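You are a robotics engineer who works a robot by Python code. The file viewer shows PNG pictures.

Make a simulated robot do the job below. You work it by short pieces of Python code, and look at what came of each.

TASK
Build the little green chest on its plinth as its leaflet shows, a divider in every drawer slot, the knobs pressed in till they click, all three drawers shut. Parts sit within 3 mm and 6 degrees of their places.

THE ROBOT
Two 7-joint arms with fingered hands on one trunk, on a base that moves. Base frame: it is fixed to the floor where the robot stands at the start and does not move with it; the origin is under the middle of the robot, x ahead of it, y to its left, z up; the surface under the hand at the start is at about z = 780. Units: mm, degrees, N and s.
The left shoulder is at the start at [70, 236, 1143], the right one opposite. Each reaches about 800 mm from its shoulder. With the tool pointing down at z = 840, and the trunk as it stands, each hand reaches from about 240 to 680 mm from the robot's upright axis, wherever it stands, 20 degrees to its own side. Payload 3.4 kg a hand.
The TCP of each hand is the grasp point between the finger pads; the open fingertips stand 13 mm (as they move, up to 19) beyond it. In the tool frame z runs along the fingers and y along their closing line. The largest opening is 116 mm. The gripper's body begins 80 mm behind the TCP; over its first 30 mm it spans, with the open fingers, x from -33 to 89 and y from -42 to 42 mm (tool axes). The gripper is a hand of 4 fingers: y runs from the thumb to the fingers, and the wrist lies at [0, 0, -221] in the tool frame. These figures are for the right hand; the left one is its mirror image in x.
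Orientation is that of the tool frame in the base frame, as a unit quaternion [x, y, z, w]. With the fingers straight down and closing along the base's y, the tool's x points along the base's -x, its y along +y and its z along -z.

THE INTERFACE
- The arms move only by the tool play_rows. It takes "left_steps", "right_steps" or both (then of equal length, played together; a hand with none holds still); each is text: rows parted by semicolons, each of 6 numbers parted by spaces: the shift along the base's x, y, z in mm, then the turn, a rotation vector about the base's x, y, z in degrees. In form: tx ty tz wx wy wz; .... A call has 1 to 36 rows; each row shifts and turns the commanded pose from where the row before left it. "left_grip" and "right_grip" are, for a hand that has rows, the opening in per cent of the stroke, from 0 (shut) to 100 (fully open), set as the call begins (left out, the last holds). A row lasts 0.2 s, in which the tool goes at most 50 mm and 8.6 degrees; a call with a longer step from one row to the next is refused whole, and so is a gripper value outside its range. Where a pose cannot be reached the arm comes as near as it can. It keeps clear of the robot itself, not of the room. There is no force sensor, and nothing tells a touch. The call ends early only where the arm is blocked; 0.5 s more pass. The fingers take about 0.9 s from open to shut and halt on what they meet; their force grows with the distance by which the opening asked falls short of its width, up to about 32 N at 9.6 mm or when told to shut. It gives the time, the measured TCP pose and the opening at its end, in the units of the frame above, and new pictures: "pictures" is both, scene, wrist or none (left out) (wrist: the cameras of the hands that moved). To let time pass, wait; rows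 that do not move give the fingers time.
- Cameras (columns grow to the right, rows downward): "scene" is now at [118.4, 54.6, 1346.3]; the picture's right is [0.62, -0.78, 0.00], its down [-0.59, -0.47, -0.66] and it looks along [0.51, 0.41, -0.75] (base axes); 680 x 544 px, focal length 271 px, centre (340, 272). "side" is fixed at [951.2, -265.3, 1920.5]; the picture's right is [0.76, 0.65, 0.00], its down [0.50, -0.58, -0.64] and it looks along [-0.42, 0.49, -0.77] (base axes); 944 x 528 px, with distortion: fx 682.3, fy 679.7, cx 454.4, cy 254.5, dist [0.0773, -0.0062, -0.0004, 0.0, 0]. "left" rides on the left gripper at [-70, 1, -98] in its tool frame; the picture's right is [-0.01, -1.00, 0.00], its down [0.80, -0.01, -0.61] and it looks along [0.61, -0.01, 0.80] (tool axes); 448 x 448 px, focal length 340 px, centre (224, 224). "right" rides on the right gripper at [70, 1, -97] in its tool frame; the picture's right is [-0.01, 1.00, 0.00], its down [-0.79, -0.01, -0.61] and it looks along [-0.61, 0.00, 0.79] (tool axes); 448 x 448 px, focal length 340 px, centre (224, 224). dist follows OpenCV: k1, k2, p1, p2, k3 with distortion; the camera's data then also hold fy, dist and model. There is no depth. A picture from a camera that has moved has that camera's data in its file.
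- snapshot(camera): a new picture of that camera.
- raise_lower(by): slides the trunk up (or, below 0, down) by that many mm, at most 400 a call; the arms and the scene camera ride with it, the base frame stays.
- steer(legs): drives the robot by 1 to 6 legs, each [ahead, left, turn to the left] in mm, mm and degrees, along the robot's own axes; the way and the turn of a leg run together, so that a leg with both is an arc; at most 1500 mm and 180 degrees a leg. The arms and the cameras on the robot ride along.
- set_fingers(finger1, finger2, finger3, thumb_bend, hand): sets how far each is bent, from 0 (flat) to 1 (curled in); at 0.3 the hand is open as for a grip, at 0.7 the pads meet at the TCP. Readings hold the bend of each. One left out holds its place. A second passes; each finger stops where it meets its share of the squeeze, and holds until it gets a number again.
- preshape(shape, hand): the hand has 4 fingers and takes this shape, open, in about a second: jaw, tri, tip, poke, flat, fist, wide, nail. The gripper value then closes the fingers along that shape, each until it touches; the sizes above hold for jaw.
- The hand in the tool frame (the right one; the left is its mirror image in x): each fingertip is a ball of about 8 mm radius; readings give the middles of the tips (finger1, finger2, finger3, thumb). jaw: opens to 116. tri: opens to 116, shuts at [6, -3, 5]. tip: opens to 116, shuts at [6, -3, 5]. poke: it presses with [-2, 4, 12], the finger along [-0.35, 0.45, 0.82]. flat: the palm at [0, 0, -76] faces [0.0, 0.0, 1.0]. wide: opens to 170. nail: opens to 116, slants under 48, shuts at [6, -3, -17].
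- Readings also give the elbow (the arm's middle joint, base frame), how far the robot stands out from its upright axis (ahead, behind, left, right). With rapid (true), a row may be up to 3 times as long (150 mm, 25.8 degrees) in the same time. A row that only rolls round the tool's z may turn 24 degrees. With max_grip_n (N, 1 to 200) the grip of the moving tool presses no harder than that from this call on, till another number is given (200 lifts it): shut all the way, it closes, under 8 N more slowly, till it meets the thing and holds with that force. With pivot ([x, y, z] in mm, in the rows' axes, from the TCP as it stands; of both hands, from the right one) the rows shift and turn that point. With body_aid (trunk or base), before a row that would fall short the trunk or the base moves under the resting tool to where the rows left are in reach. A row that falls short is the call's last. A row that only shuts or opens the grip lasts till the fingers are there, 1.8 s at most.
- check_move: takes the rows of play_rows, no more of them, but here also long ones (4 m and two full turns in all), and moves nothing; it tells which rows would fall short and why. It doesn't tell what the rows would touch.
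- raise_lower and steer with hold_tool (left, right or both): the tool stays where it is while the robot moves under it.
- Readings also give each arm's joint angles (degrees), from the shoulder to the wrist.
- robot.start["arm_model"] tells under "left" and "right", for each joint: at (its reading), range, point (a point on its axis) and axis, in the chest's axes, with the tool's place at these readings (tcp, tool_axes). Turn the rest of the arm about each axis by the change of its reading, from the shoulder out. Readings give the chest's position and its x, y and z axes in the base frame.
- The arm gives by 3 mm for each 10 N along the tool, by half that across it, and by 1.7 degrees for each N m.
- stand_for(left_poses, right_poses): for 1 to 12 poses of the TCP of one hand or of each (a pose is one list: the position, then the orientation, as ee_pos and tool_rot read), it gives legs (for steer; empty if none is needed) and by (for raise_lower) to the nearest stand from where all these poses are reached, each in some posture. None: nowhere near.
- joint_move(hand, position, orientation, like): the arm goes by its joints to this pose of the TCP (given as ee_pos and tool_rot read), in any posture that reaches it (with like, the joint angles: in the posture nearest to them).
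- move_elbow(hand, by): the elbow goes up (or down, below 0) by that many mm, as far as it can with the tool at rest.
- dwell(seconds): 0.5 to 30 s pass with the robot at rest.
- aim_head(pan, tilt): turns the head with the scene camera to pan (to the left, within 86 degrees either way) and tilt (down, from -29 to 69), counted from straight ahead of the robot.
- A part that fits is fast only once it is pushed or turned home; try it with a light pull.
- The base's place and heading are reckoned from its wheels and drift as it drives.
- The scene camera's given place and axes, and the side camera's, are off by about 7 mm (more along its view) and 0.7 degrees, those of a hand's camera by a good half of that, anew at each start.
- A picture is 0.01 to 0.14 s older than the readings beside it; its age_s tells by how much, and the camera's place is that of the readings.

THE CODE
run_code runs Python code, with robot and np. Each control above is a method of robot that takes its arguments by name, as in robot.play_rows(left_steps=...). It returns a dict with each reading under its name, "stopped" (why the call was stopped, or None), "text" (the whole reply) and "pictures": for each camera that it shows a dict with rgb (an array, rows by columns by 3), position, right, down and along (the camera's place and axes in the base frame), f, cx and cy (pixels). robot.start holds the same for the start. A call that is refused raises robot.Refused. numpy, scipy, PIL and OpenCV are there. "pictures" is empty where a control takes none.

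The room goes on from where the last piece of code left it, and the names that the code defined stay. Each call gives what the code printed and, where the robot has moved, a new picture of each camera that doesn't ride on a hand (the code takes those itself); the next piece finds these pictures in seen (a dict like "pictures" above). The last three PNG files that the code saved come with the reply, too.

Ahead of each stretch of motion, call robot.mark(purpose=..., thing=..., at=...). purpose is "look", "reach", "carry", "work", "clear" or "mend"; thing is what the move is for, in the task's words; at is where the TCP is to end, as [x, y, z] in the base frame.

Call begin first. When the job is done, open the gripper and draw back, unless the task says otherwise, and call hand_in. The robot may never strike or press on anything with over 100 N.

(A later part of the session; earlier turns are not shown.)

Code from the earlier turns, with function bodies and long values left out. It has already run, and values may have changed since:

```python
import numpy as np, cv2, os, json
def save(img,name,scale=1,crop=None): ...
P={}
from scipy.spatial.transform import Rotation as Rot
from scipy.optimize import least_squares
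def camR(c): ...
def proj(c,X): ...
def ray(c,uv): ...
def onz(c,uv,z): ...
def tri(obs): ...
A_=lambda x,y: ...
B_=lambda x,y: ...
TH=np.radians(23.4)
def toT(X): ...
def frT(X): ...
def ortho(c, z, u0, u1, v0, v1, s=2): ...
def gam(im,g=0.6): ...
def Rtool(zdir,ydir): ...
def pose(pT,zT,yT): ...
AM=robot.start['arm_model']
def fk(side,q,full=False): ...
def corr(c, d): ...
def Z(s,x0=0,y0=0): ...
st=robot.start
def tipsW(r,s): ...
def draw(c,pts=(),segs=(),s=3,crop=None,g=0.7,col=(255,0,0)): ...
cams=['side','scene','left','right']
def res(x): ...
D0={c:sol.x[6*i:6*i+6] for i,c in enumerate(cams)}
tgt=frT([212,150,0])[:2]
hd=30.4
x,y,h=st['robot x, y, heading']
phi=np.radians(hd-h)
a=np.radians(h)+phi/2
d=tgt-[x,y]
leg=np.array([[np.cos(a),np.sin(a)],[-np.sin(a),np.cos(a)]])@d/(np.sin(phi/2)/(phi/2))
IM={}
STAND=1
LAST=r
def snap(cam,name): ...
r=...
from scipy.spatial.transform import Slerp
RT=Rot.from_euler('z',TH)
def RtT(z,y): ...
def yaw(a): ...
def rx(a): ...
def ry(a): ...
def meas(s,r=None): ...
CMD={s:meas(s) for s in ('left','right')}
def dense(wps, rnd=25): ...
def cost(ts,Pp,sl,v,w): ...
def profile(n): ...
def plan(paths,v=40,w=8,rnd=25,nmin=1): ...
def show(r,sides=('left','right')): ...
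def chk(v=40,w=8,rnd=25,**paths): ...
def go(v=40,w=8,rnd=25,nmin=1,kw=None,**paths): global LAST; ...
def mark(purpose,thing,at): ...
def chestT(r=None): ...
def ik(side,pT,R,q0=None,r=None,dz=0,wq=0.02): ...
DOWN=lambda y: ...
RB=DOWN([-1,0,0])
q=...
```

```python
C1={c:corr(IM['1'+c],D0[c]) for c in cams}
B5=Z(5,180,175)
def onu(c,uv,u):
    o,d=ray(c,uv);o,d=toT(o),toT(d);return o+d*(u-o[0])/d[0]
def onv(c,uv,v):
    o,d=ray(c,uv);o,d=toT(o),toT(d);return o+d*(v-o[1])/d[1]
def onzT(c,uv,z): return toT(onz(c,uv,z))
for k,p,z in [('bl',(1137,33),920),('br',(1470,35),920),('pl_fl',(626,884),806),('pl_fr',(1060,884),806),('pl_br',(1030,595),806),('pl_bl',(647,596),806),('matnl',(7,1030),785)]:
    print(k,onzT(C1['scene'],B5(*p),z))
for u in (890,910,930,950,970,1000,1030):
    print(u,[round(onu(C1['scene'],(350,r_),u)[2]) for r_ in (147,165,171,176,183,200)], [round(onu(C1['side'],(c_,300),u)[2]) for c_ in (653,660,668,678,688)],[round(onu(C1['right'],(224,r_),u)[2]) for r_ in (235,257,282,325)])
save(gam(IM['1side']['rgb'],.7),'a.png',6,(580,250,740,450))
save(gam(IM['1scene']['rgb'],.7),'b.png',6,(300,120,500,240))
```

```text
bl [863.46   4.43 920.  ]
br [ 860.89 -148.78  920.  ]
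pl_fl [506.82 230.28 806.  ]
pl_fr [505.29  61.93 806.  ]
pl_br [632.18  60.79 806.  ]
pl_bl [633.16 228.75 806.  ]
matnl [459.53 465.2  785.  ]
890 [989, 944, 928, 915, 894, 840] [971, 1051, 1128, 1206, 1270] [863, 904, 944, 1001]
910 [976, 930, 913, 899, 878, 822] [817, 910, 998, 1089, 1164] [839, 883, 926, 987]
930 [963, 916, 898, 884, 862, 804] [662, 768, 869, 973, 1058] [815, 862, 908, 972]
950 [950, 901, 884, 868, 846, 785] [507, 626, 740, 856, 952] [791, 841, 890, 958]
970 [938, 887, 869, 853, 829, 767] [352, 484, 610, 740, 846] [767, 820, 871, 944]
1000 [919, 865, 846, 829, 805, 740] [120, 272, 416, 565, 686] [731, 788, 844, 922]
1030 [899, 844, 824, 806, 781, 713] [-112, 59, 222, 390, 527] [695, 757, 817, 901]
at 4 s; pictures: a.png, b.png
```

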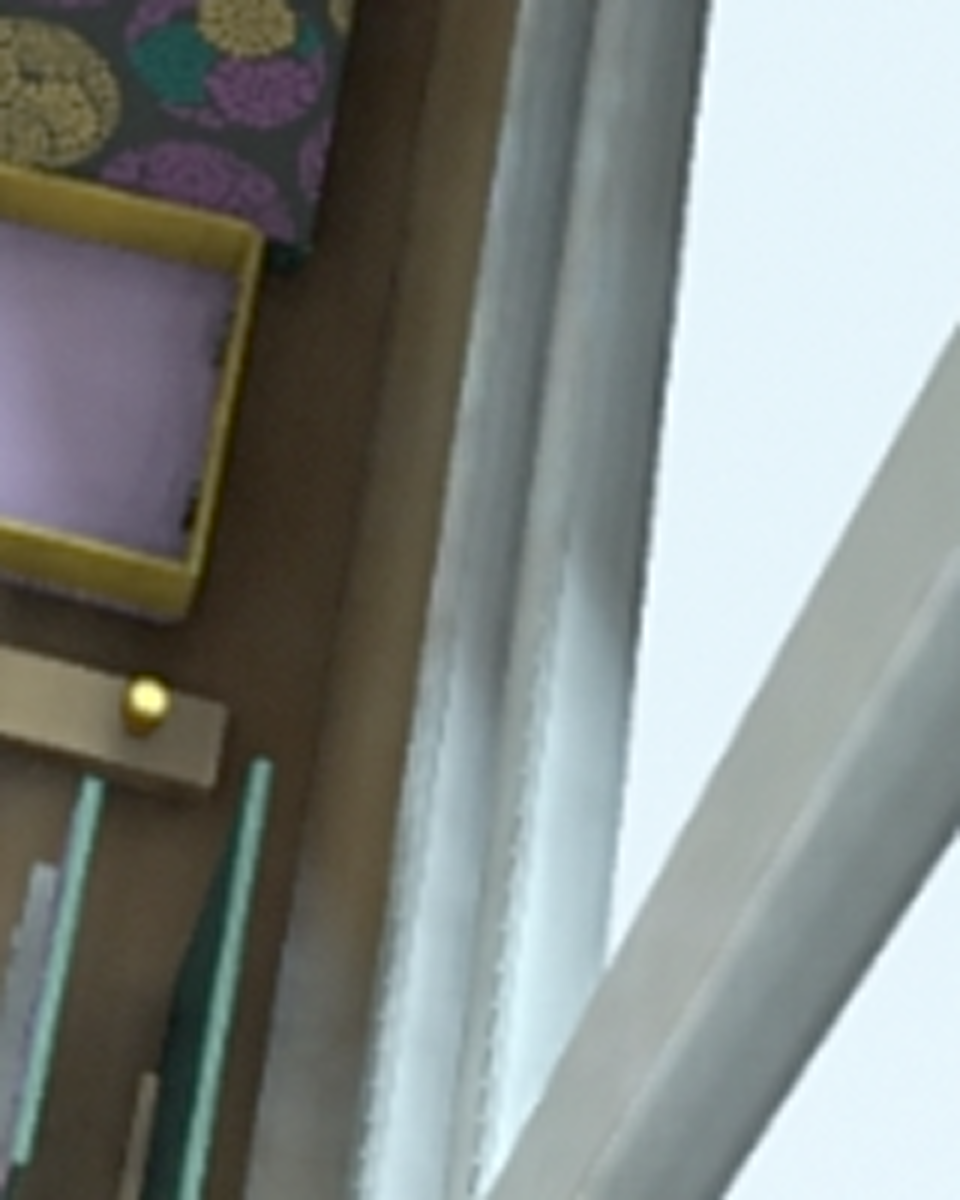

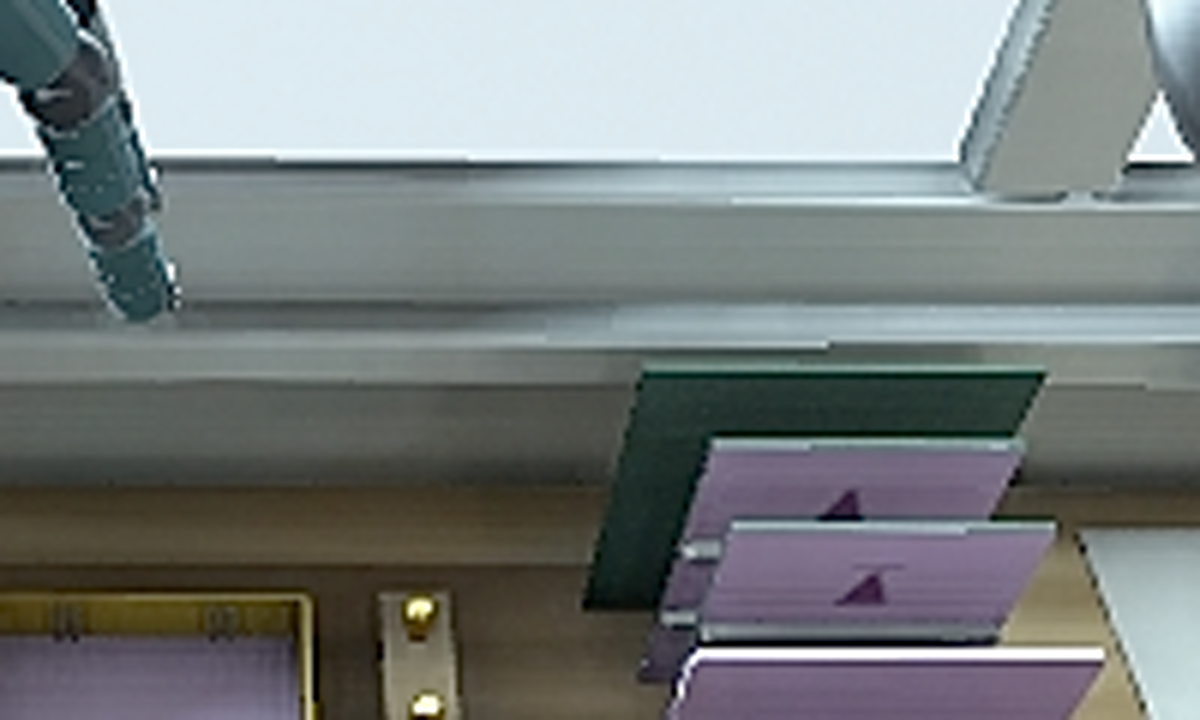

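```python
mark('reach','back panel',[864,-72,905])
r=go(right=[([815,-55,1000],RB)],kw=dict(right_grip=22))
print(r['right_fingertips'])
```

```text
13 rows
right T [ 813.09  -57.88 1000.6 ] err [-1.91 -2.88  0.6 ] rot err [ 0.13  0.22 -0.4 ] w 25.1 q [99.4, 42.1, -90.2, 69.7, -85.4, 98.0, 35.0] elbow [ 545.07 -205.36 1178.9 ]
t 8.0 stopped None chest z 1142.9
["right joints allow a turn about the tool's z of: [140.0, -200.0]"]
[[19.4, 21.1, 4.2], [-19.2, 21.8, 4.3], [-19.6, -20.3, 4.1], [19.2, -20.7, 4.7]]
at 8 s; pictures: scene, side
```

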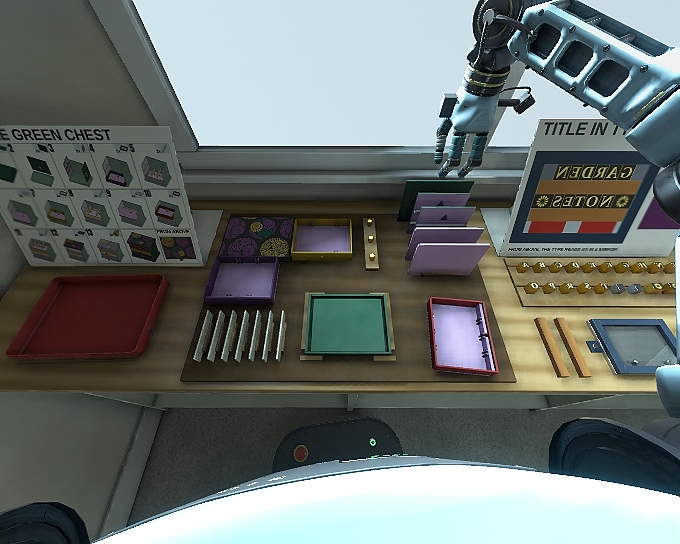

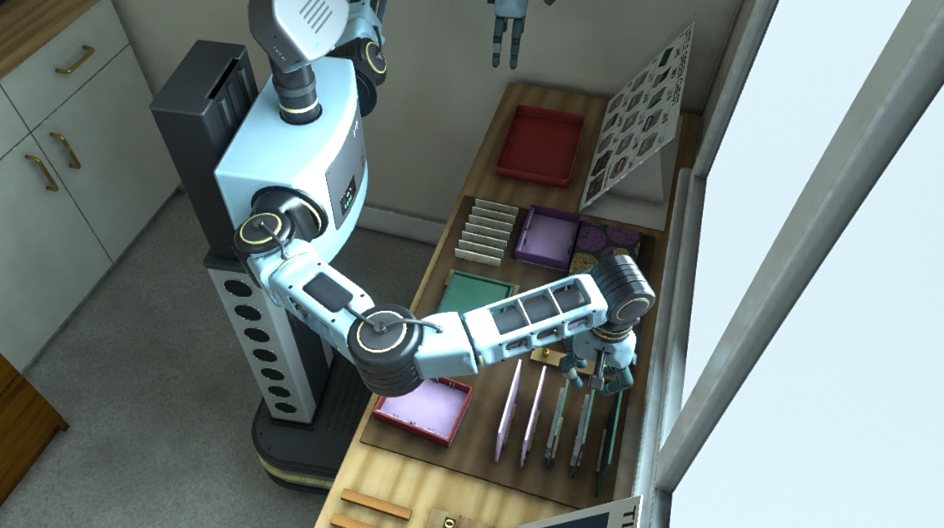

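```python
snap('right','2right');snap('side','2side');snap('scene','2scene')
print({k:v for k,v in IM['2right'].items() if k not in('rgb','rd')})
save(gam(IM['2right']['rgb'],.7),'a.png',3)
save(gam(IM['2side']['rgb'],.7),'b.png',5,(480,260,700,510))
```

```text
{'position': array([ 794.7,  204.7, 1098.8]), 'right': array([-0.92, -0.38,  0.  ]), 'down': array([-0.3 ,  0.73,  0.61]), 'along': array([-0.24,  0.56, -0.79]), 'f': 340.5, 'cx': 224.0, 'cy': 224.0, 'age_s': 0.042, 'cam': 'right', 'stand': 1}
at 8 s; pictures: a.png, b.png
```

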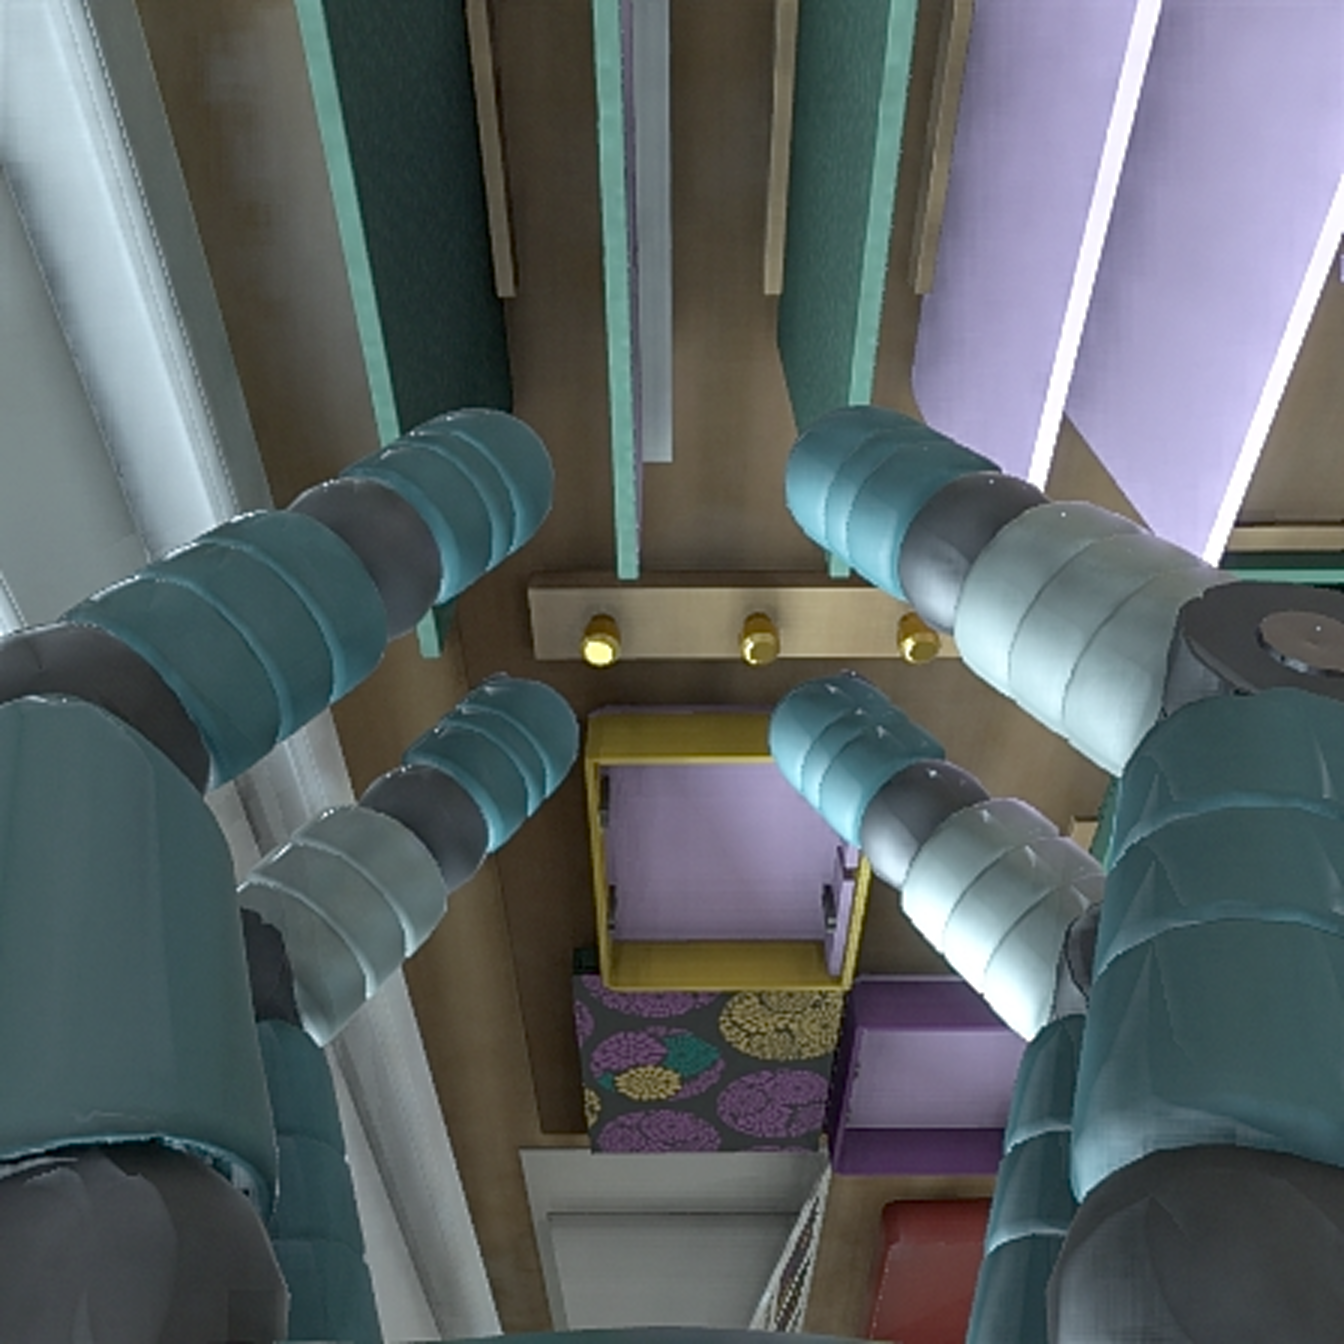

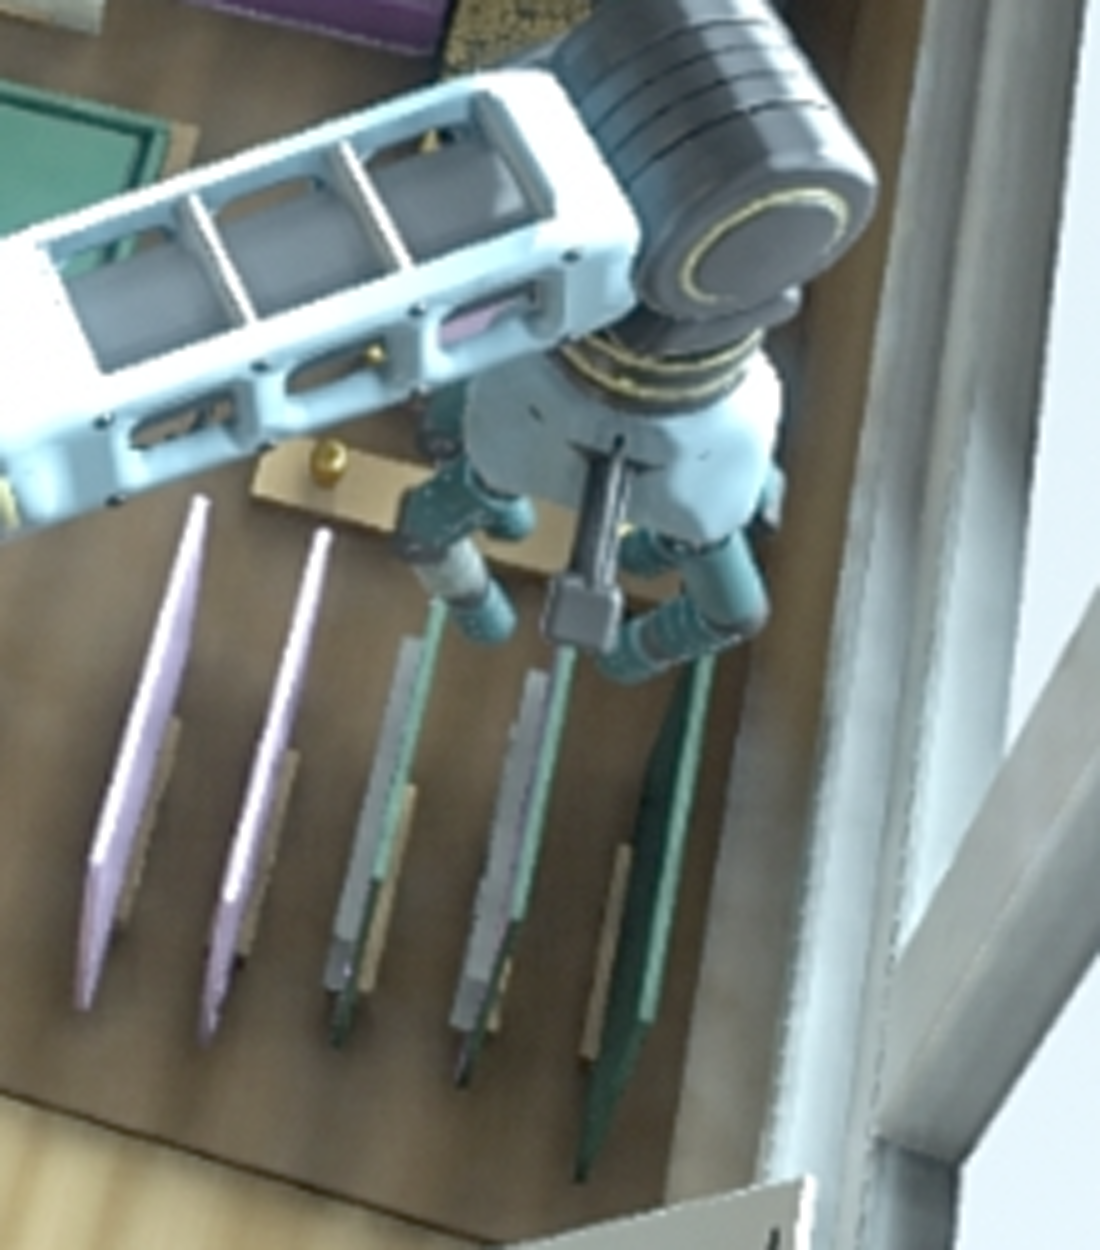

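```python
def camPose(c): return np.asarray(c['position'],float),Rot.from_matrix(camR(c).T)
MNT={}
for s in ('left','right'):
    L=[]
    for n in ('0'+s,'1'+s):
        c=IM[n];o,Rc=camPose(c);Rt=Rot.from_quat(c['rd'][s+'_tool_rot']);
        L.append((Rt.inv().apply(o-c['rd'][s+'_ee_pos']),Rt.inv()*Rc));print(n,L[-1][0],np.round(L[-1][1].as_matrix().T,4).tolist())
    MNT[s]=(np.mean([l[0] for l in L],0),Rot.concatenate([l[1] for l in L]).mean())
def toolOf(c):
    o,Rc=camPose(c);m=MNT[c['cam']];Rt=Rc*m[1].inv();return toT(o-Rt.apply(m[0])),RT.inv()*Rt
p,R=toolOf(IM['2right']);print(p,np.degrees((R*RB.inv()).as_rotvec()))
C2={c:corr(IM['2'+c],D0[c]) for c in ('right','side','scene')}
R3=Z(3);S5=Z(5,480,260)
def inTool(X,c):
    p,R=toolOf(c);return R.inv().apply(toT(X)-p)
def ontoolx(c,c0,uv,x):
    p,R=toolOf(c0);o,d=ray(c,uv);o=R.inv().apply(toT(o)-p);d=R.inv().apply(toT(d));return o+d*(x-o[0])/d[0]
for nm,q in [('dip',(365,555)),('pip',(55,745)),('dip r',(975,555)),('tip',(482,482)),('tip r',(860,480))]: print(nm,ontoolx(C2['right'],IM['2right'],R3(*q),19))
for nm,q in [('pip side',(735,612)),('pip side2',(425,537)),('tip',(625,658)),('tip2',(492,620))]: print(nm,ontoolx(C2['side'],IM['2right'],S5(*q),19))
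for nm,q in [('back top',(314,0)),('back top',(380,420)),('back end',(430,657)),('w2',(606,0)),('w2 end',(628,578)),('w1',(903,0)),('w1 end',(839,578)),('s2',(1148,0)),('s2',(1040,480))]:
    print(nm,onzT(C2['right'],R3(*q),920 if nm[0]!='s' else 902))
for u in (900,905,910,920,930,940,950): print(u,[round(onu(C2['right'],R3(x_,170),u)[2]) for x_ in (180,130,100,10)])
```

```text
0left [-71.31   0.81 -96.64] [[-0.0081, -1.0, 0.0003], [0.7954, -0.0066, -0.606], [0.606, -0.0047, 0.7954]]
1left [-70.33   1.57 -97.84] [[-0.0066, -1.0, -0.002], [0.7942, -0.004, -0.6076], [0.6076, -0.0056, 0.7943]]
0right [ 70.09  -1.89 -96.46] [[-0.0084, 1.0, -0.0006], [-0.7945, -0.007, -0.6073], [-0.6073, -0.0046, 0.7945]]
1right [ 71.7   -0.05 -99.89] [[-0.0079, 1.0, -0.0003], [-0.7939, -0.0065, -0.608], [-0.608, -0.0046, 0.7939]]
[ 809.79  -56.55 1000.84] [ 0.17  0.17 -0.34]
dip [ 19.   -29.42 -10.13]
pip [ 19.   -47.09 -38.  ]
dip r [ 19.    31.05 -10.88]
tip [ 19.   -19.99   5.11]
tip r [19.   21.99  4.96]
pip side [ 19.   -51.04 -40.22]
pip side2 [ 19.    38.88 -36.23]
tip [ 19.   -26.31   1.2 ]
tip2 [19.   13.92  0.05]
back top [ 859.98 -114.3   920.  ]
back top [862.87 -48.99 920.  ]
back end [862.52   6.49 920.  ]
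w2 [ 817.42 -113.73  920.  ]
w2 end [818.27 -13.43 920.  ]
w1 [ 774.04 -113.14  920.  ]
w1 end [774.57 -12.75 920.  ]
s2 [ 731.14 -110.97  902.  ]
s2 [730.48 -25.16 902.  ]
900 [890, 909, 919, 943]
905 [878, 899, 909, 935]
910 [867, 888, 899, 926]
920 [844, 868, 880, 909]
930 [822, 847, 860, 893]
940 [799, 827, 841, 876]
950 [776, 806, 821, 859]
at 8 s; pictures: none, as the robot has not moved
```

```python
def rest():
    global LAST
    LAST=robot.dwell(seconds=0.5);return LAST
r=rest();show(r);print(r['right_ee_pos'],r['left_ee_pos'],r['chest position'],r['chest axes'],r['robot x, y, heading'])
for s in ('left','right'):
    for i in range(2):
        c=robot.snapshot(camera=s)['pictures'][s];o,Rc=camPose(c);Rt=Rot.from_quat(r[s+'_tool_rot'])
        print(s,o,Rt.inv().apply(o-r[s+'_ee_pos']),np.round((Rt.inv()*Rc).as_matrix().T,4).tolist())
print(IM['2right']['position'],IM['1left']['position'],IM['1scene']['position'],IM['2scene']['position'],seen['scene']['position'])
print(robot.start['text'][:3000])
```

```text
left T [ 502.    644.87 1081.7 ] err [ 0.12 -0.49  0.2 ] rot err [0. 0. 0.] w 116.0 q [30.7, 110.4, -13.3, 108.7, -66.8, 101.5, -76.7] elbow [ 203.9   651.72 1235.3 ]
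right T [ 812.96  -57.93 1000.7 ] err [-2.04 -2.93  0.7 ] rot err [ 0.13  0.22 -0.4 ] w 25.1 q [99.4, 42.1, -90.2, 69.7, -85.4, 98.0, 35.0] elbow [ 545.07 -205.36 1178.9 ]
t 8.5 stopped None chest z 1142.9
[769.1, 269.7, 1000.7] [204.6, 791.2, 1081.7] [136.1, 228.7, 1142.9] [[0.8646, 0.5025, -0.0024], [-0.5025, 0.8646, -0.0006], [0.0017, 0.0017, 1.0]] [137.8, 222.0, 30.5]
left [ 264.6  828.2 1179.5] [-70.42   1.52 -97.84] [[-0.0066, -1.0, -0.0017], [0.7942, -0.0042, -0.6076], [0.6076, -0.0053, 0.7942]]
left [ 264.6  828.2 1179.5] [-70.42   1.52 -97.84] [[-0.0066, -1.0, -0.0017], [0.7942, -0.0042, -0.6076], [0.6076, -0.0053, 0.7942]]
right [ 794.6  204.5 1098.9] [ 69.76   2.39 -98.35] [[-0.0074, 1.0, 0.0002], [-0.7937, -0.0058, -0.6083], [-0.6083, -0.0047, 0.7937]]
right [ 794.6  204.5 1098.9] [ 69.76   2.39 -98.35] [[-0.0074, 1.0, 0.0002], [-0.7937, -0.0058, -0.6083], [-0.6083, -0.0047, 0.7937]]
[ 794.7  204.7 1098.8] [ 264.2  828.6 1179.3] [ 248.   285.2 1336. ] [ 248.9  283.9 1335. ] [ 248.9  283.9 1335. ]
time: 0.0
left_ee_pos: [344.2, 454.7, 1082.6]
left_tool_rot: [0.0, 1.0, -0.001, -0.001]
left_width: 116.0
left_shape: jaw
left_bend: [0.3, 0.3, 0.3, 0.3]
left_fingertips: [[-18.7, 66.3, 5.2], [18.6, 65.8, 5.5], [18.8, -66.6, 4.4], [-18.5, -66.1, 5.8]]
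left_joint angles: [30.7, 110.5, -13.4, 108.9, -66.9, 101.3, -76.6]
left_elbow: [47.2, 495.5, 1234.6]
right_ee_pos: [472.0, 42.2, 1106.6]
right_tool_rot: [0.0, 1.0, -0.001, -0.001]
right_width: 115.9
right_shape: jaw
right_bend: [0.3, 0.3, 0.3, 0.3]
right_fingertips: [[19.1, 66.6, 4.6], [-19.2, 66.4, 5.0], [-18.5, -65.3, 5.1], [19.3, -66.1, 4.6]]
right_joint angles: [108.9, 1.3, -81.0, 64.0, -76.6, 106.3, 156.1]
right_elbow: [325.5, -215.9, 1237.3]
trunk travel left (down, up): [-650.0, 290.0]
robot x, y, heading: [-1.7, -3.0, 0.2]
stands out: [520.0, 263.0, 564.0, 290.0]
chest position: [2.7, 1.6, 1142.9]
chest axes: [[1.0, 0.0, -0.0022], [0.0, 1.0, -0.0018], [0.0022, 0.0018, 1.0]]
head pan, tilt: [38.6, 48.6]
at 8 s; pictures: scene, side
```

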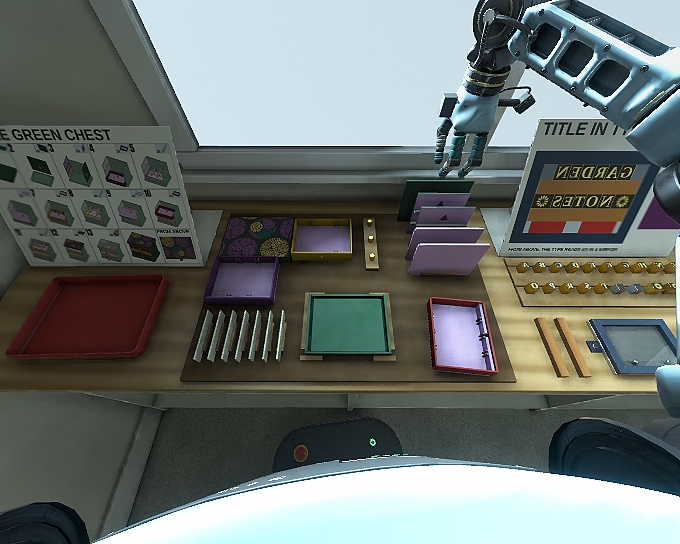

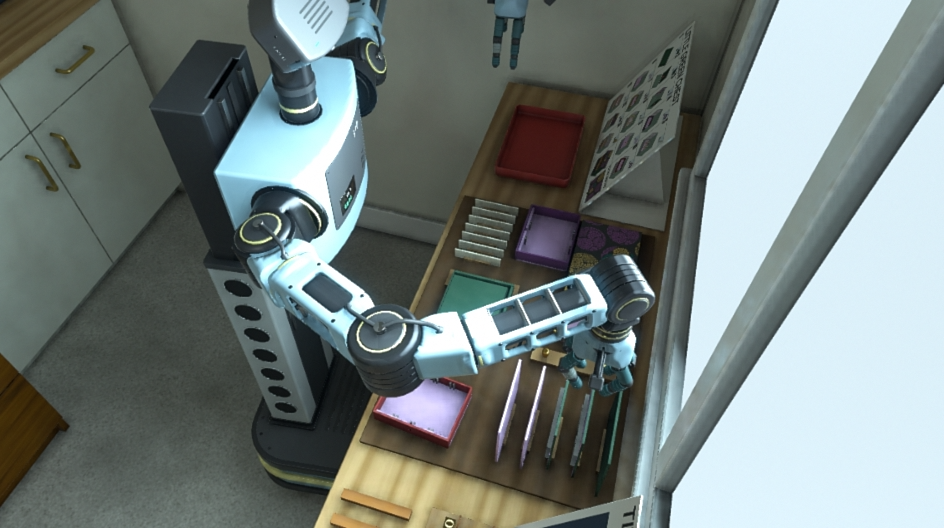

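```python
from scipy.ndimage import map_coordinates,gaussian_filter1d
from scipy.signal import find_peaks
MNT['left']=(np.array([-70.3,1.0,-97.6]),Rot.from_matrix(np.array([[-0.0069,-1,-0.0012],[0.7945,-0.0048,-0.6072],[0.6072,-0.0052,0.7945]]).T))
MNT['right']=(np.array([70.2,0.8,-97.4]),Rot.from_matrix(np.array([[-0.0079,1,-0.0002],[-0.794,-0.0064,-0.6079],[-0.6079,-0.0046,0.794]]).T))
PV={};PR={}   # values, priors
def par(k,v,s=None,force=False):
    if k not in PV or force: PV[k]=float(v);PR[k]=(float(v),s if s is not None else 20.)
for c in cams:
    for i in range(6):
        par(f'm_{c}{i}',0,[4,4,7,.5,.5,.5][i]*(1 if c in('side','scene') else .6));PV[f'm_{c}{i}']=D0[c][i]
for i in range(3): par(f'st0_{i}',0,[5,5,.5][i])
def rv(w):
    w=np.radians(np.asarray(w,float));t=np.linalg.norm(w)
    K=np.array([[0,-w[2],w[1]],[w[2],0,-w[0]],[-w[1],w[0],0]])
    return np.eye(3)+K+.5*K@K if t<1e-5 else np.eye(3)+np.sin(t)/t*K+(1-np.cos(t))/t**2*K@K
def reg(n):
    c=IM[n];o,Rc=camPose(c);s=c['cam']
    if s in MNT:
        Rt=Rc*MNT[s][1].inv();o=.5*(o+np.array(c['rd'][s+'_ee_pos'])+Rt.apply(MNT[s][0]))
    c['o0']=o;c['R0']=Rc.as_matrix();c['f32']=c['rgb'].astype(np.float32)
    if s!='side':
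        for i in range(6): par(f'i_{n}_{i}',0,([.75]*3+[.05]*3)[i]*(1.4 if s=='scene' else 1),force=True)
def getcam(n,p=PV):
    # returns origin and axes (columns right, down, along) in bench axes
    c=IM[n];s=c['cam'];A=RT.as_matrix().T;o=A@c['o0'];R=A@c['R0']
    if s!='side':
        o=o+[p[f'i_{n}_{i}'] for i in range(3)];R=rv([p[f'i_{n}_{i}'] for i in range(3,6)])@R
        if c['stand']!=1:
            k=c['stand'];Q=rv([0,0,p[f'st{k}_2']]);c0=np.array([567,146,0]);o=Q@(o-c0)+c0+[p[f'st{k}_0'],p[f'st{k}_1'],0];R=Q@R
    o=o+R@[p[f'm_{s}{i}'] for i in range(3)];R=R@rv([p[f'm_{s}{i}'] for i in range(3,6)])
    return o,R
def gettool(n,p=PV):
    c=IM[n];s=c['cam'];o,R=getcam(n,p)
    R=R@rv([p[f'm_{s}{i}'] for i in range(3,6)]).T;o=o-R@[p[f'm_{s}{i}'] for i in range(3)]
    Rt=R@MNT[s][1].as_matrix().T;return o-Rt@MNT[s][0],Rt
def pj(n,X,cam=None):
    c=IM[n];o,R=cam or getcam(n);q=(np.asarray(X,float)-o)@R;x=q[...,0]/q[...,2];y=q[...,1]/q[...,2]
    if 'dist' in c:
        k1,k2,p1,p2,k3=c['dist'];r2=x*x+y*y;f=1+k1*r2+k2*r2*r2
        x,y=x*f+2*p1*x*y,y*f+p1*(r2+2*y*y)
    return np.stack([c['f']*x+c['cx']-.5,c.get('fy',c['f'])*y+c['cy']-.5],-1)
def nrm(n,uv):
    c=IM[n];x=(uv[0]+.5-c['cx'])/c['f'];y=(uv[1]+.5-c['cy'])/c.get('fy',c['f'])
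    if 'dist' in c: x,y=cv2.undistortPoints(np.array([[[x,y]]],float),np.eye(3),np.array(c['dist'],float))[0,0]
    return np.array([x,y,1.])
def hit(n,uv,ax,val):
    o,R=getcam(n);d=R@nrm(n,uv);k='uvz'.index(ax);return o+d*(val-o[k])/d[k]
def hitp(n,uv,p0,nn):
    o,R=getcam(n);d=R@nrm(n,uv);return o+d*((np.asarray(p0)-o)@nn)/(d@nn)
def tri2(L):
    A=np.zeros((3,3));b=np.zeros(3);rs=[]
    for n,uv in L:
        o,R=getcam(n);d=R@nrm(n,uv);d/=np.linalg.norm(d);M=np.eye(3)-np.outer(d,d);A+=M;b+=M@o;rs.append((o,M))
    X=np.linalg.solve(A,b);return X,np.round([np.linalg.norm(M@(X-o)) for o,M in rs],2)
OBS={}
class Trk(dict):
    def __getitem__(s,k): s.used.add(k);return dict.__getitem__(s,k)
def solve(keys=None,free=None,it=6,verbose=True):
    keys=list(OBS) if keys is None else keys;deps=[]
    for k in keys:
        t=Trk(PV);t.used=set();OBS[k](t);deps.append([u for u in t.used if PR[u][1]>0 and (free is None or free(u))])
    names=sorted({u for d in deps for u in d});ix={u:i for i,u in enumerate(names)}
    for _ in range(it):
        H=np.diag([1/PR[u][1]**2 for u in names]);g=np.array([(PV[u]-PR[u][0])/PR[u][1]**2 for u in names])
        for k,d in zip(keys,deps):
            if not d: continue
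            r=np.atleast_1d(OBS[k](PV));J=np.zeros((len(r),len(d)))
            for j,u in enumerate(d):
                v=PV[u];PV[u]=v+1e-3;J[:,j]=(OBS[k](PV)-r)/1e-3;PV[u]=v
            w=1/np.sqrt(1+(r/1.5)**2);I=[ix[u] for u in d]
            H[np.ix_(I,I)]+=J.T@(J*w[:,None]);g[I]+=J.T@(w*r)
        dx=-np.linalg.solve(H,g)
        for u,x in zip(names,dx): PV[u]+=x
        if np.abs(dx).max()<.01: break
    global SD
    SD=dict(zip(names,np.sqrt(np.diag(np.linalg.inv(H)))))
    rr={k:np.atleast_1d(OBS[k](PV)) for k in keys}
    if verbose:
        print('rms',np.sqrt(np.mean(np.concatenate(list(rr.values()))**2)).round(2),'n',len(keys),'bad:',[(k,np.round(r,1).tolist()[:4]) for k,r in rr.items() if np.abs(r).max()>3][:25])
def pv(*pre):
    for q in pre: print('  '.join(f"{k}={PV[k]:.2f}"+(f"±{SD[k]:.2f}" if k in SD else '') for k in PV if k.startswith(q)))
def obs_pt(n,key,fn,uv,sig=.6):
    uv=np.array(uv,float);OBS[(n,key)]=lambda p:(pj(n,fn(p),getcam(n,p))-uv)/sig
def obs_line(n,key,fn,uvs,sig=.3):
    ms=np.array([nrm(n,q) for q in uvs]);f=IM[n]['f']
    def r(p):
        o,R=getcam(n,p);A,B=fn(p);l=np.cross((np.asarray(A)-o)@R,(np.asarray(B)-o)@R);return ms@l/np.hypot(l[0],l[1])*f/sig
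    OBS[(n,key)]=r
def samp(n,uv): return np.stack([map_coordinates(IM[n]['f32'][...,k],[uv[...,1],uv[...,0]],order=3,mode='nearest') for k in range(3)],-1)
def edges(n,A,B,d,lo,hi,thr=.18,parts=1,pr=True):
    # colour steps along direction d, averaged along the segment A-B; offsets in mm
    A,B,d=[np.asarray(x,float) for x in (A,B,d)];offs=np.arange(lo,hi+.01,.1);out=[]
    for k in range(parts):
        t=np.linspace(k/parts,(k+1)/parts,30)[:,None,None];X=A+(B-A)*t+offs[None,:,None]*d
        pf=np.sqrt(np.clip(samp(n,pj(n,X)),1,None)).mean(0);g=np.linalg.norm(gaussian_filter1d(pf,1.5,axis=0,order=1),axis=1)
        pk,_=find_peaks(g,height=thr*g.max());L=[]
        for i in pk:
            e=.5*(g[i-1]-g[i+1])/(g[i-1]-2*g[i]+g[i+1]);s=np.sign(pf[min(i+2,len(g)-1)].sum()-pf[max(i-2,0)].sum())
            L.append((round(offs[i]+.1*e,2),round(float(s*g[i]*10),1)))
        out.append(L)
        if pr: print(n,np.round(A+(B-A)*(k+.5)/parts,1),' '.join(f'{a:.2f}({b:+.1f})' for a,b in L))
    return out
def view(n,segs=(),pts=(),s=3,crop=None,g=.7,cols=None):
    im=gam(IM[n]['rgb'],g);x0=y0=0;cam=getcam(n)
    if crop is not None:
        x0,y0,x1,y1=[int(round(v)) for v in crop];x0=max(x0,0);y0=max(y0,0);im=im[y0:y1,x0:x1]
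    im=np.ascontiguousarray(cv2.resize(im,None,fx=s,fy=s,interpolation=cv2.INTER_CUBIC))
    f=lambda p:tuple(np.round(((p-[x0,y0]+.5)*s-.5)*16).astype(int).tolist())
    for p in pts: cv2.circle(im,f(pj(n,p,cam)),36,(255,0,0),-1,cv2.LINE_AA,4)
    for j,(a,b) in enumerate(segs):
        L=np.linspace(a,b,12);ok=(L-cam[0])@cam[1][:,2]>10;q=pj(n,L,cam)
        for i in range(11):
            if ok[i] and ok[i+1] and np.abs(q[i:i+2]).max()<3000: cv2.line(im,f(q[i]),f(q[i+1]),cols[j] if cols else (255,0,0),1,cv2.LINE_AA,4)
    return im
def rect(n,ax,val,a0,a1,b0,b1,s=4,g=.7,grid=10):
    # picture laid on a plane. z: right=-v (a), up=u (b); u: right=-v, up=z; v: right=u, up=z
    a=(a1-(np.arange(int((a1-a0)*s))+.5)/s) if ax!='v' else a0+(np.arange(int((a1-a0)*s))+.5)/s
    b=b1-(np.arange(int((b1-b0)*s))+.5)/s;Bb,Aa=np.meshgrid(b,a,indexing='ij');V=np.full_like(Aa,val)
    X=np.stack({'z':[Bb,Aa,V],'u':[V,Aa,Bb],'v':[Aa,V,Bb]}[ax],-1);uv=pj(n,X).astype(np.float32)
    im=np.ascontiguousarray(gam(cv2.remap(IM[n]['rgb'],uv[...,0],uv[...,1],cv2.INTER_CUBIC),g))
    for x in np.arange(np.ceil(a0/grid)*grid,a1,grid):
        c=int(round(((a1-x) if ax!='v' else x-a0)*s-.5));cv2.line(im,(c,0),(c,8),(255,255,0),1);cv2.line(im,(c,im.shape[0]-8),(c,im.shape[0]),(255,255,0),1)
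        if grid*s>=40 or x%(2*grid)==0: cv2.putText(im,'%d'%x,(c-13,22),0,.42,(255,255,0),1,cv2.LINE_AA)
    for y in np.arange(np.ceil(b0/grid)*grid,b1,grid):
        c=int(round((b1-y)*s-.5));cv2.line(im,(0,c),(8,c),(255,255,0),1);cv2.line(im,(im.shape[1]-8,c),(im.shape[1],c),(255,255,0),1);cv2.putText(im,'%d'%y,(10,c+4),0,.42,(255,255,0),1,cv2.LINE_AA)
    return im
for n in IM: reg(n)
def snap(cam,name):
    r=robot.snapshot(camera=cam);IM[name]=dict(r['pictures'][cam],cam=cam,stand=STAND,rd=LAST);reg(name);return name
U,V,Zz=np.eye(3)
for u0,z in ((861,920),(818,920),(774,920),(731,902)):
    edges('2right',[u0,-110,z],[u0,-55,z],U,-6,6,parts=2)
edges('2right',[861,-2,920],[861,4,920],U,-6,6)
edges('2right',[818,-40,920],[818,-16,920],U,-6,6)
print(gettool('2right'))
```

```text
2right [861.  -96.2 920. ] -2.12(-3.3) -1.41(+15.3) 2.49(-6.0)
2right [861.  -68.8 920. ] -1.92(-3.4) -1.17(+14.9) 2.79(-6.5)
2right [818.  -96.2 920. ] -3.54(-7.2) -1.70(+8.8) 2.11(-15.6)
2right [818.  -68.8 920. ] -3.33(-6.7) -1.55(+8.4) 2.38(-15.0) 3.12(+3.0)
2right [774.  -96.2 920. ] -5.23(-4.0) -1.32(+12.6) 2.55(-10.0)
2right [774.  -68.8 920. ] -1.91(-1.9) -1.18(+10.3) 1.93(+1.9) 2.74(-9.8) 3.51(+2.0)
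2right [731.  -96.2 902. ] -2.17(-3.3) -1.41(+17.5) 2.53(-9.1)
2right [731.  -68.8 902. ] -2.12(-3.3) -1.31(+15.8) 2.65(-8.6)
2right [861.   1. 920.] -1.42(-4.1) -0.51(+12.6) 3.61(-7.8)
2right [818. -28. 920.] -2.76(+2.7) -1.50(+6.4) 1.77(+2.6) 2.74(-13.8) 3.56(+2.6)
(array([ 812.32,  -57.59, 1001.09]), array([[-0.01, -1.  , -0.  ],
       [-1.  ,  0.01,  0.  ],
       [-0.  ,  0.  , -1.  ]]))
at 8 s; pictures: none, as the robot has not moved
```

```python
par('tipr',8.2,.5)
def mcam(s,p=PV):
    R=MNT[s][1].as_matrix();return MNT[s][0]+R@[p[f'm_{s}{i}'] for i in range(3)],R@rv([p[f'm_{s}{i}'] for i in range(3,6)])
def tipsil(n,add=True,rng=7,jaw=True):
    c=IM[n];s=c['cam'];T=np.array(c['rd'][s+'_fingertips']);o,R=mcam(s);allp=[]
    if jaw:
        T=np.stack([np.sign(T[:,0])*19,np.sign(T[:,1])*np.abs(T[:,1]).mean(),np.full(4,T[:,2].mean())],1)
    for j,t in enumerate(T):
        w=abs(t[1]);sl=np.radians(np.interp(w,[8,21,66],[40,33,0]));ax=np.array([0,-np.sign(t[1])*np.sin(sl),np.cos(sl)])
        d=t-o;D=np.linalg.norm(d);d/=D;e1=ax-d*(ax@d);e1/=np.linalg.norm(e1);e2=np.cross(d,e1);pts=[]
        for a in np.radians(np.arange(-66,67,12)):
            ang=np.arcsin(PV['tipr']/D)+np.arange(-rng,rng+.01,.1)/340
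            dirs=np.cos(ang)[:,None]*d+np.sin(ang)[:,None]*(np.cos(a)*e1+np.sin(a)*e2)
            uv=pj(n,dirs,(np.zeros(3),R))
            if uv.min()<2 or uv.max()>445: continue
            pf=np.sqrt(np.clip(samp(n,uv),1,None));g=np.linalg.norm(gaussian_filter1d(pf,4,axis=0,order=1),axis=1)
            i=g.argmax()
            if 3<i<len(g)-4: pts.append(uv[i])
        if len(pts)<5: continue
        allp+=pts;ms=np.array([nrm(n,q) for q in pts]);ms/=np.linalg.norm(ms,axis=1)[:,None]
        def r(p,ms=ms,t=t,s=s):
            o,R=mcam(s,p);d=(t-o)@R;D=np.linalg.norm(d);return (np.arccos(ms@d/D)-np.arcsin(p['tipr']/D))*340/1.5
        if add: OBS[(n,'tip%d'%j)]=r
    return np.array(allp)
ims=[]
for n in ('0left','1left','0right','1right','2right'): tipsil(n)
solve()
for n in ('0left','1left','0right','1right','2right'):
    q=tipsil(n,rng=3);im=view(n,s=2)
    for p in q: cv2.circle(im,(int(p[0]*2+.5),int(p[1]*2+.5)),2,(255,0,0),-1)
    if n in('1left','2right'): ims.append(im[220:600])
solve();pv('m_left','m_right','tipr')
save(np.vstack(ims),'a.png')
```

```text
rms 1.94 n 20 bad: [(('0left', 'tip2'), [0.5, 0.3, 3.2, 4.5]), (('1left', 'tip2'), [0.2, 0.1, 3.6, 4.8]), (('1left', 'tip3'), [1.7, 0.8, -0.3, -0.6]), (('0right', 'tip0'), [-0.2, -0.4, -0.5, -0.6]), (('0right', 'tip1'), [3.4, -0.1, -0.8, -1.1]), (('1right', 'tip0'), [6.3, 4.3, 3.1, 2.5]), (('1right', 'tip1'), [-0.5, -0.5, -0.8, -0.9]), (('1right', 'tip2'), [3.7, 6.0, -0.7, 4.2]), (('1right', 'tip3'), [-1.0, -1.6, -1.1, -0.7]), (('2right', 'tip1'), [-0.2, -0.1, -0.1, -0.2]), (('2right', 'tip2'), [0.3, -0.7, 2.0, 0.6]), (('2right', 'tip3'), [-0.7, -0.8, -0.1, 0.3])]
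rms 0.65 n 20 bad: []
m_left0=1.58±0.65  m_left1=0.21±0.53  m_left2=0.84±0.27  m_left3=-0.35±0.23  m_left4=0.03±0.24  m_left5=0.17±0.08
m_right0=0.55±0.44  m_right1=-0.97±0.51  m_right2=0.27±0.27  m_right3=-0.45±0.22  m_right4=-0.19±0.18  m_right5=0.12±0.08
tipr=7.76±0.10
at 8 s; pictures: a.png
```

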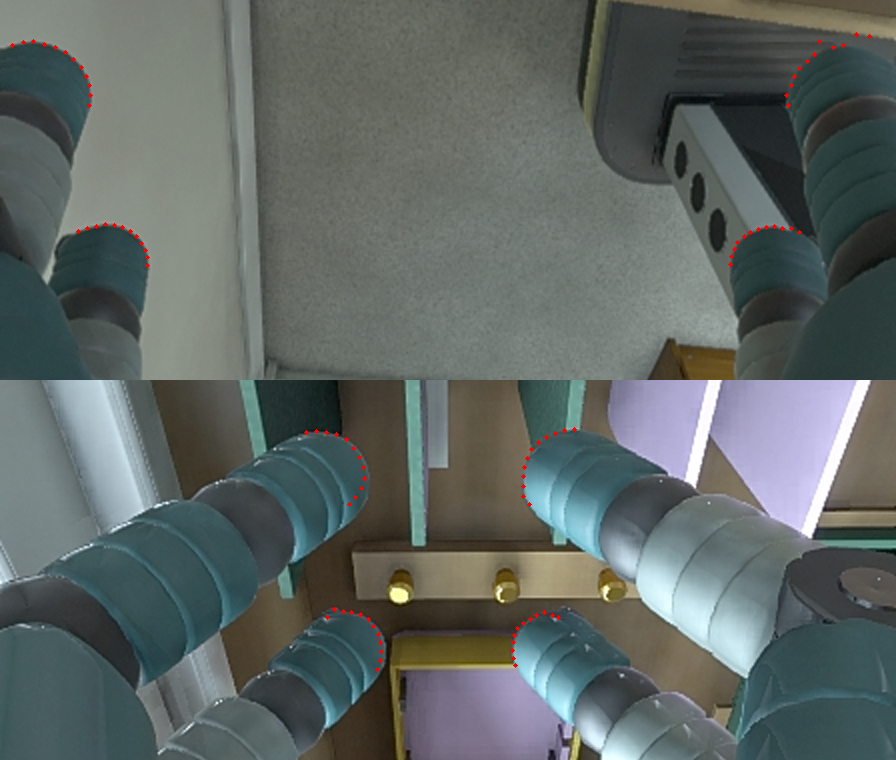

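```python
def sync(n):
    s=IM[n]['cam'];p,R=gettool(n);CMD[s]=(p,Rot.from_matrix(R));return p
print(sync('2right'));edges('2right',[861,-110,920],[861,-55,920],U,-6,6,parts=2)
RB=yaw(-0.3)*DOWN([-1,0,0])
r=go(right=[([861.5,-71,952],RB)],v=30,kw=dict(right_grip=14))
```

```text
[ 812.32  -57.59 1001.09]
2right [861.  -96.2 920. ] 0.25(-3.0) 0.99(+15.0) 4.87(-5.7)
2right [861.  -68.8 920. ] 0.54(-3.2) 1.30(+14.8) 5.26(-6.4)
4 rows
right T [862.01 -70.22 951.8 ] err [ 0.51  0.78 -0.2 ] rot err [ 0.16 -0.03  0.73] w 16.6 q [94.1, 32.2, -91.6, 48.3, -87.6, 92.7, 22.6] elbow [ 569.01 -162.12 1158.6 ]
t 9.8 stopped None chest z 1142.9
["right joints allow a turn about the tool's z of: [150.0, -190.0]"]
at 10 s; pictures: scene, side
```

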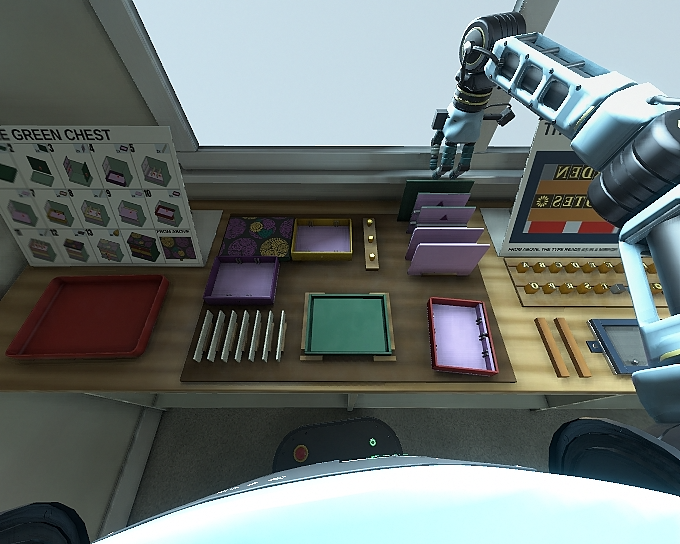

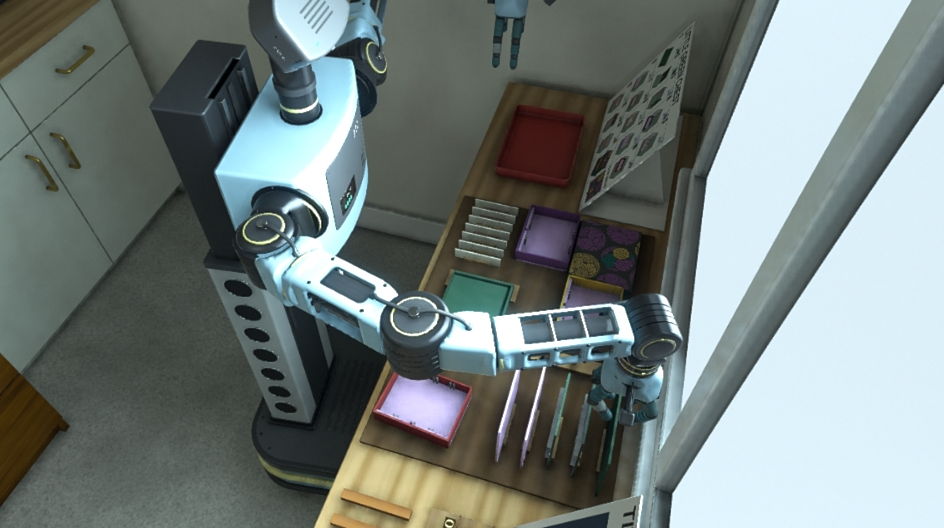

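```python
snap('right','3right');snap('scene','3scene');snap('side','3side')
print(gettool('3right')[0],LAST['right_fingertips'])
for u0,z in ((861,920),(818,920),(774,920)):
    edges('3right',[u0,-128,z] if u0>800 else [u0,-124,z],[u0,-80,z],U,-6,6,parts=2)
save(view('3right',s=2.5),'a.png')
```

```text
[861.88 -69.99 952.59] [[18.1, 15.6, 3.9], [-19.1, 16.0, 4.2], [-18.9, -16.1, 3.4], [18.4, -15.9, 4.4]]
3right [ 861. -116.  920.] -2.40(+9.1) -0.43(+3.3) 0.02(-12.3) 0.49(+17.2) 4.06(-5.3) 5.25(-12.0)
3right [861. -92. 920.] -2.14(+5.4) 0.19(-9.3) 0.71(+15.6) 4.67(-5.7) 5.50(-9.6)
3right [ 818. -116.  920.] -0.58(-2.5) 0.01(+13.6) 3.87(-10.6)
3right [818. -92. 920.] -0.37(-3.1) 0.25(+14.0) 4.15(-9.5)
3right [ 774. -113.  920.] 4.97(+0.0) 5.48(-0.0)
3right [774. -91. 920.] 0.79(-3.6) 4.80(-9.3)
at 10 s; pictures: a.png
```

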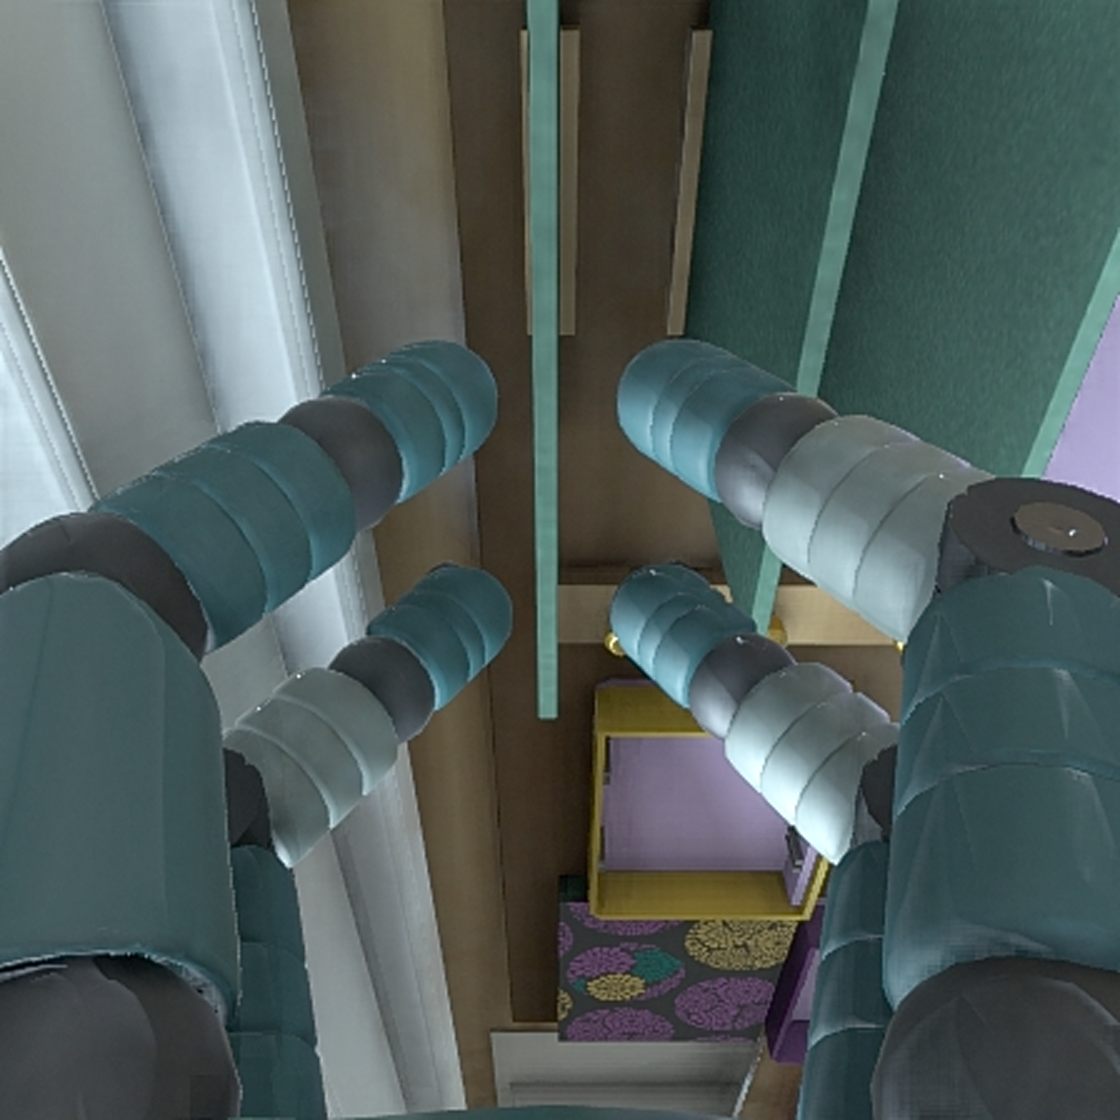

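```python
Z25=Z(2.5)
print('end',hit('3right',Z25(547,718),'z',920),'rack',hit('3right',Z25(570,30),'z',795),hit('3right',Z25(568,334),'z',795))
tipsil('3right',rng=4)
sync('3right');RB=yaw(-0.2)*DOWN([-1,0,0])
r=go(right=[([863.7,-70.3,935],RB),([863.7,-70.3,913],RB)],v=16)
def grip(s,val,n=1,**kw):
    global LAST
    r=robot.play_rows(**{s+'_steps':'; '.join(['0 0 0 0 0 0']*n),s+'_grip':val},**kw);LAST=r;show(r,[s]);print(r[s+'_fingertips']);return r
r=grip('right',0)
```

```text
end [864.89   5.03 920.  ] rack [ 858.4  -113.83  795.  ] [859.08 -32.39 795.  ]
4 rows
right T [863.62 -68.52 912.5 ] err [-0.08  1.78 -0.5 ] rot err [ 0.1   0.06 -0.04] w 16.6 q [90.2, 32.0, -92.2, 47.9, -88.4, 88.4, 22.9] elbow [ 568.66 -165.45 1142.5 ]
t 11.2 stopped None chest z 1142.9
["right joints allow a turn about the tool's z of: [150.0, -190.0]"]
right T [863.62 -68.52 912.  ] err [-0.08  1.78 -1.  ] rot err [0.1  0.06 0.06] w 0.1 q [90.1, 32.0, -92.2, 48.0, -88.4, 88.4, 22.9] elbow [ 568.66 -165.45 1142.5 ]
t 12.5 stopped None chest z 1142.9
[[19.4, 7.1, 3.8], [-18.0, 6.9, 5.4], [-19.2, -5.9, 4.6], [19.0, -6.1, 3.1]]
at 12 s; pictures: scene, side
```

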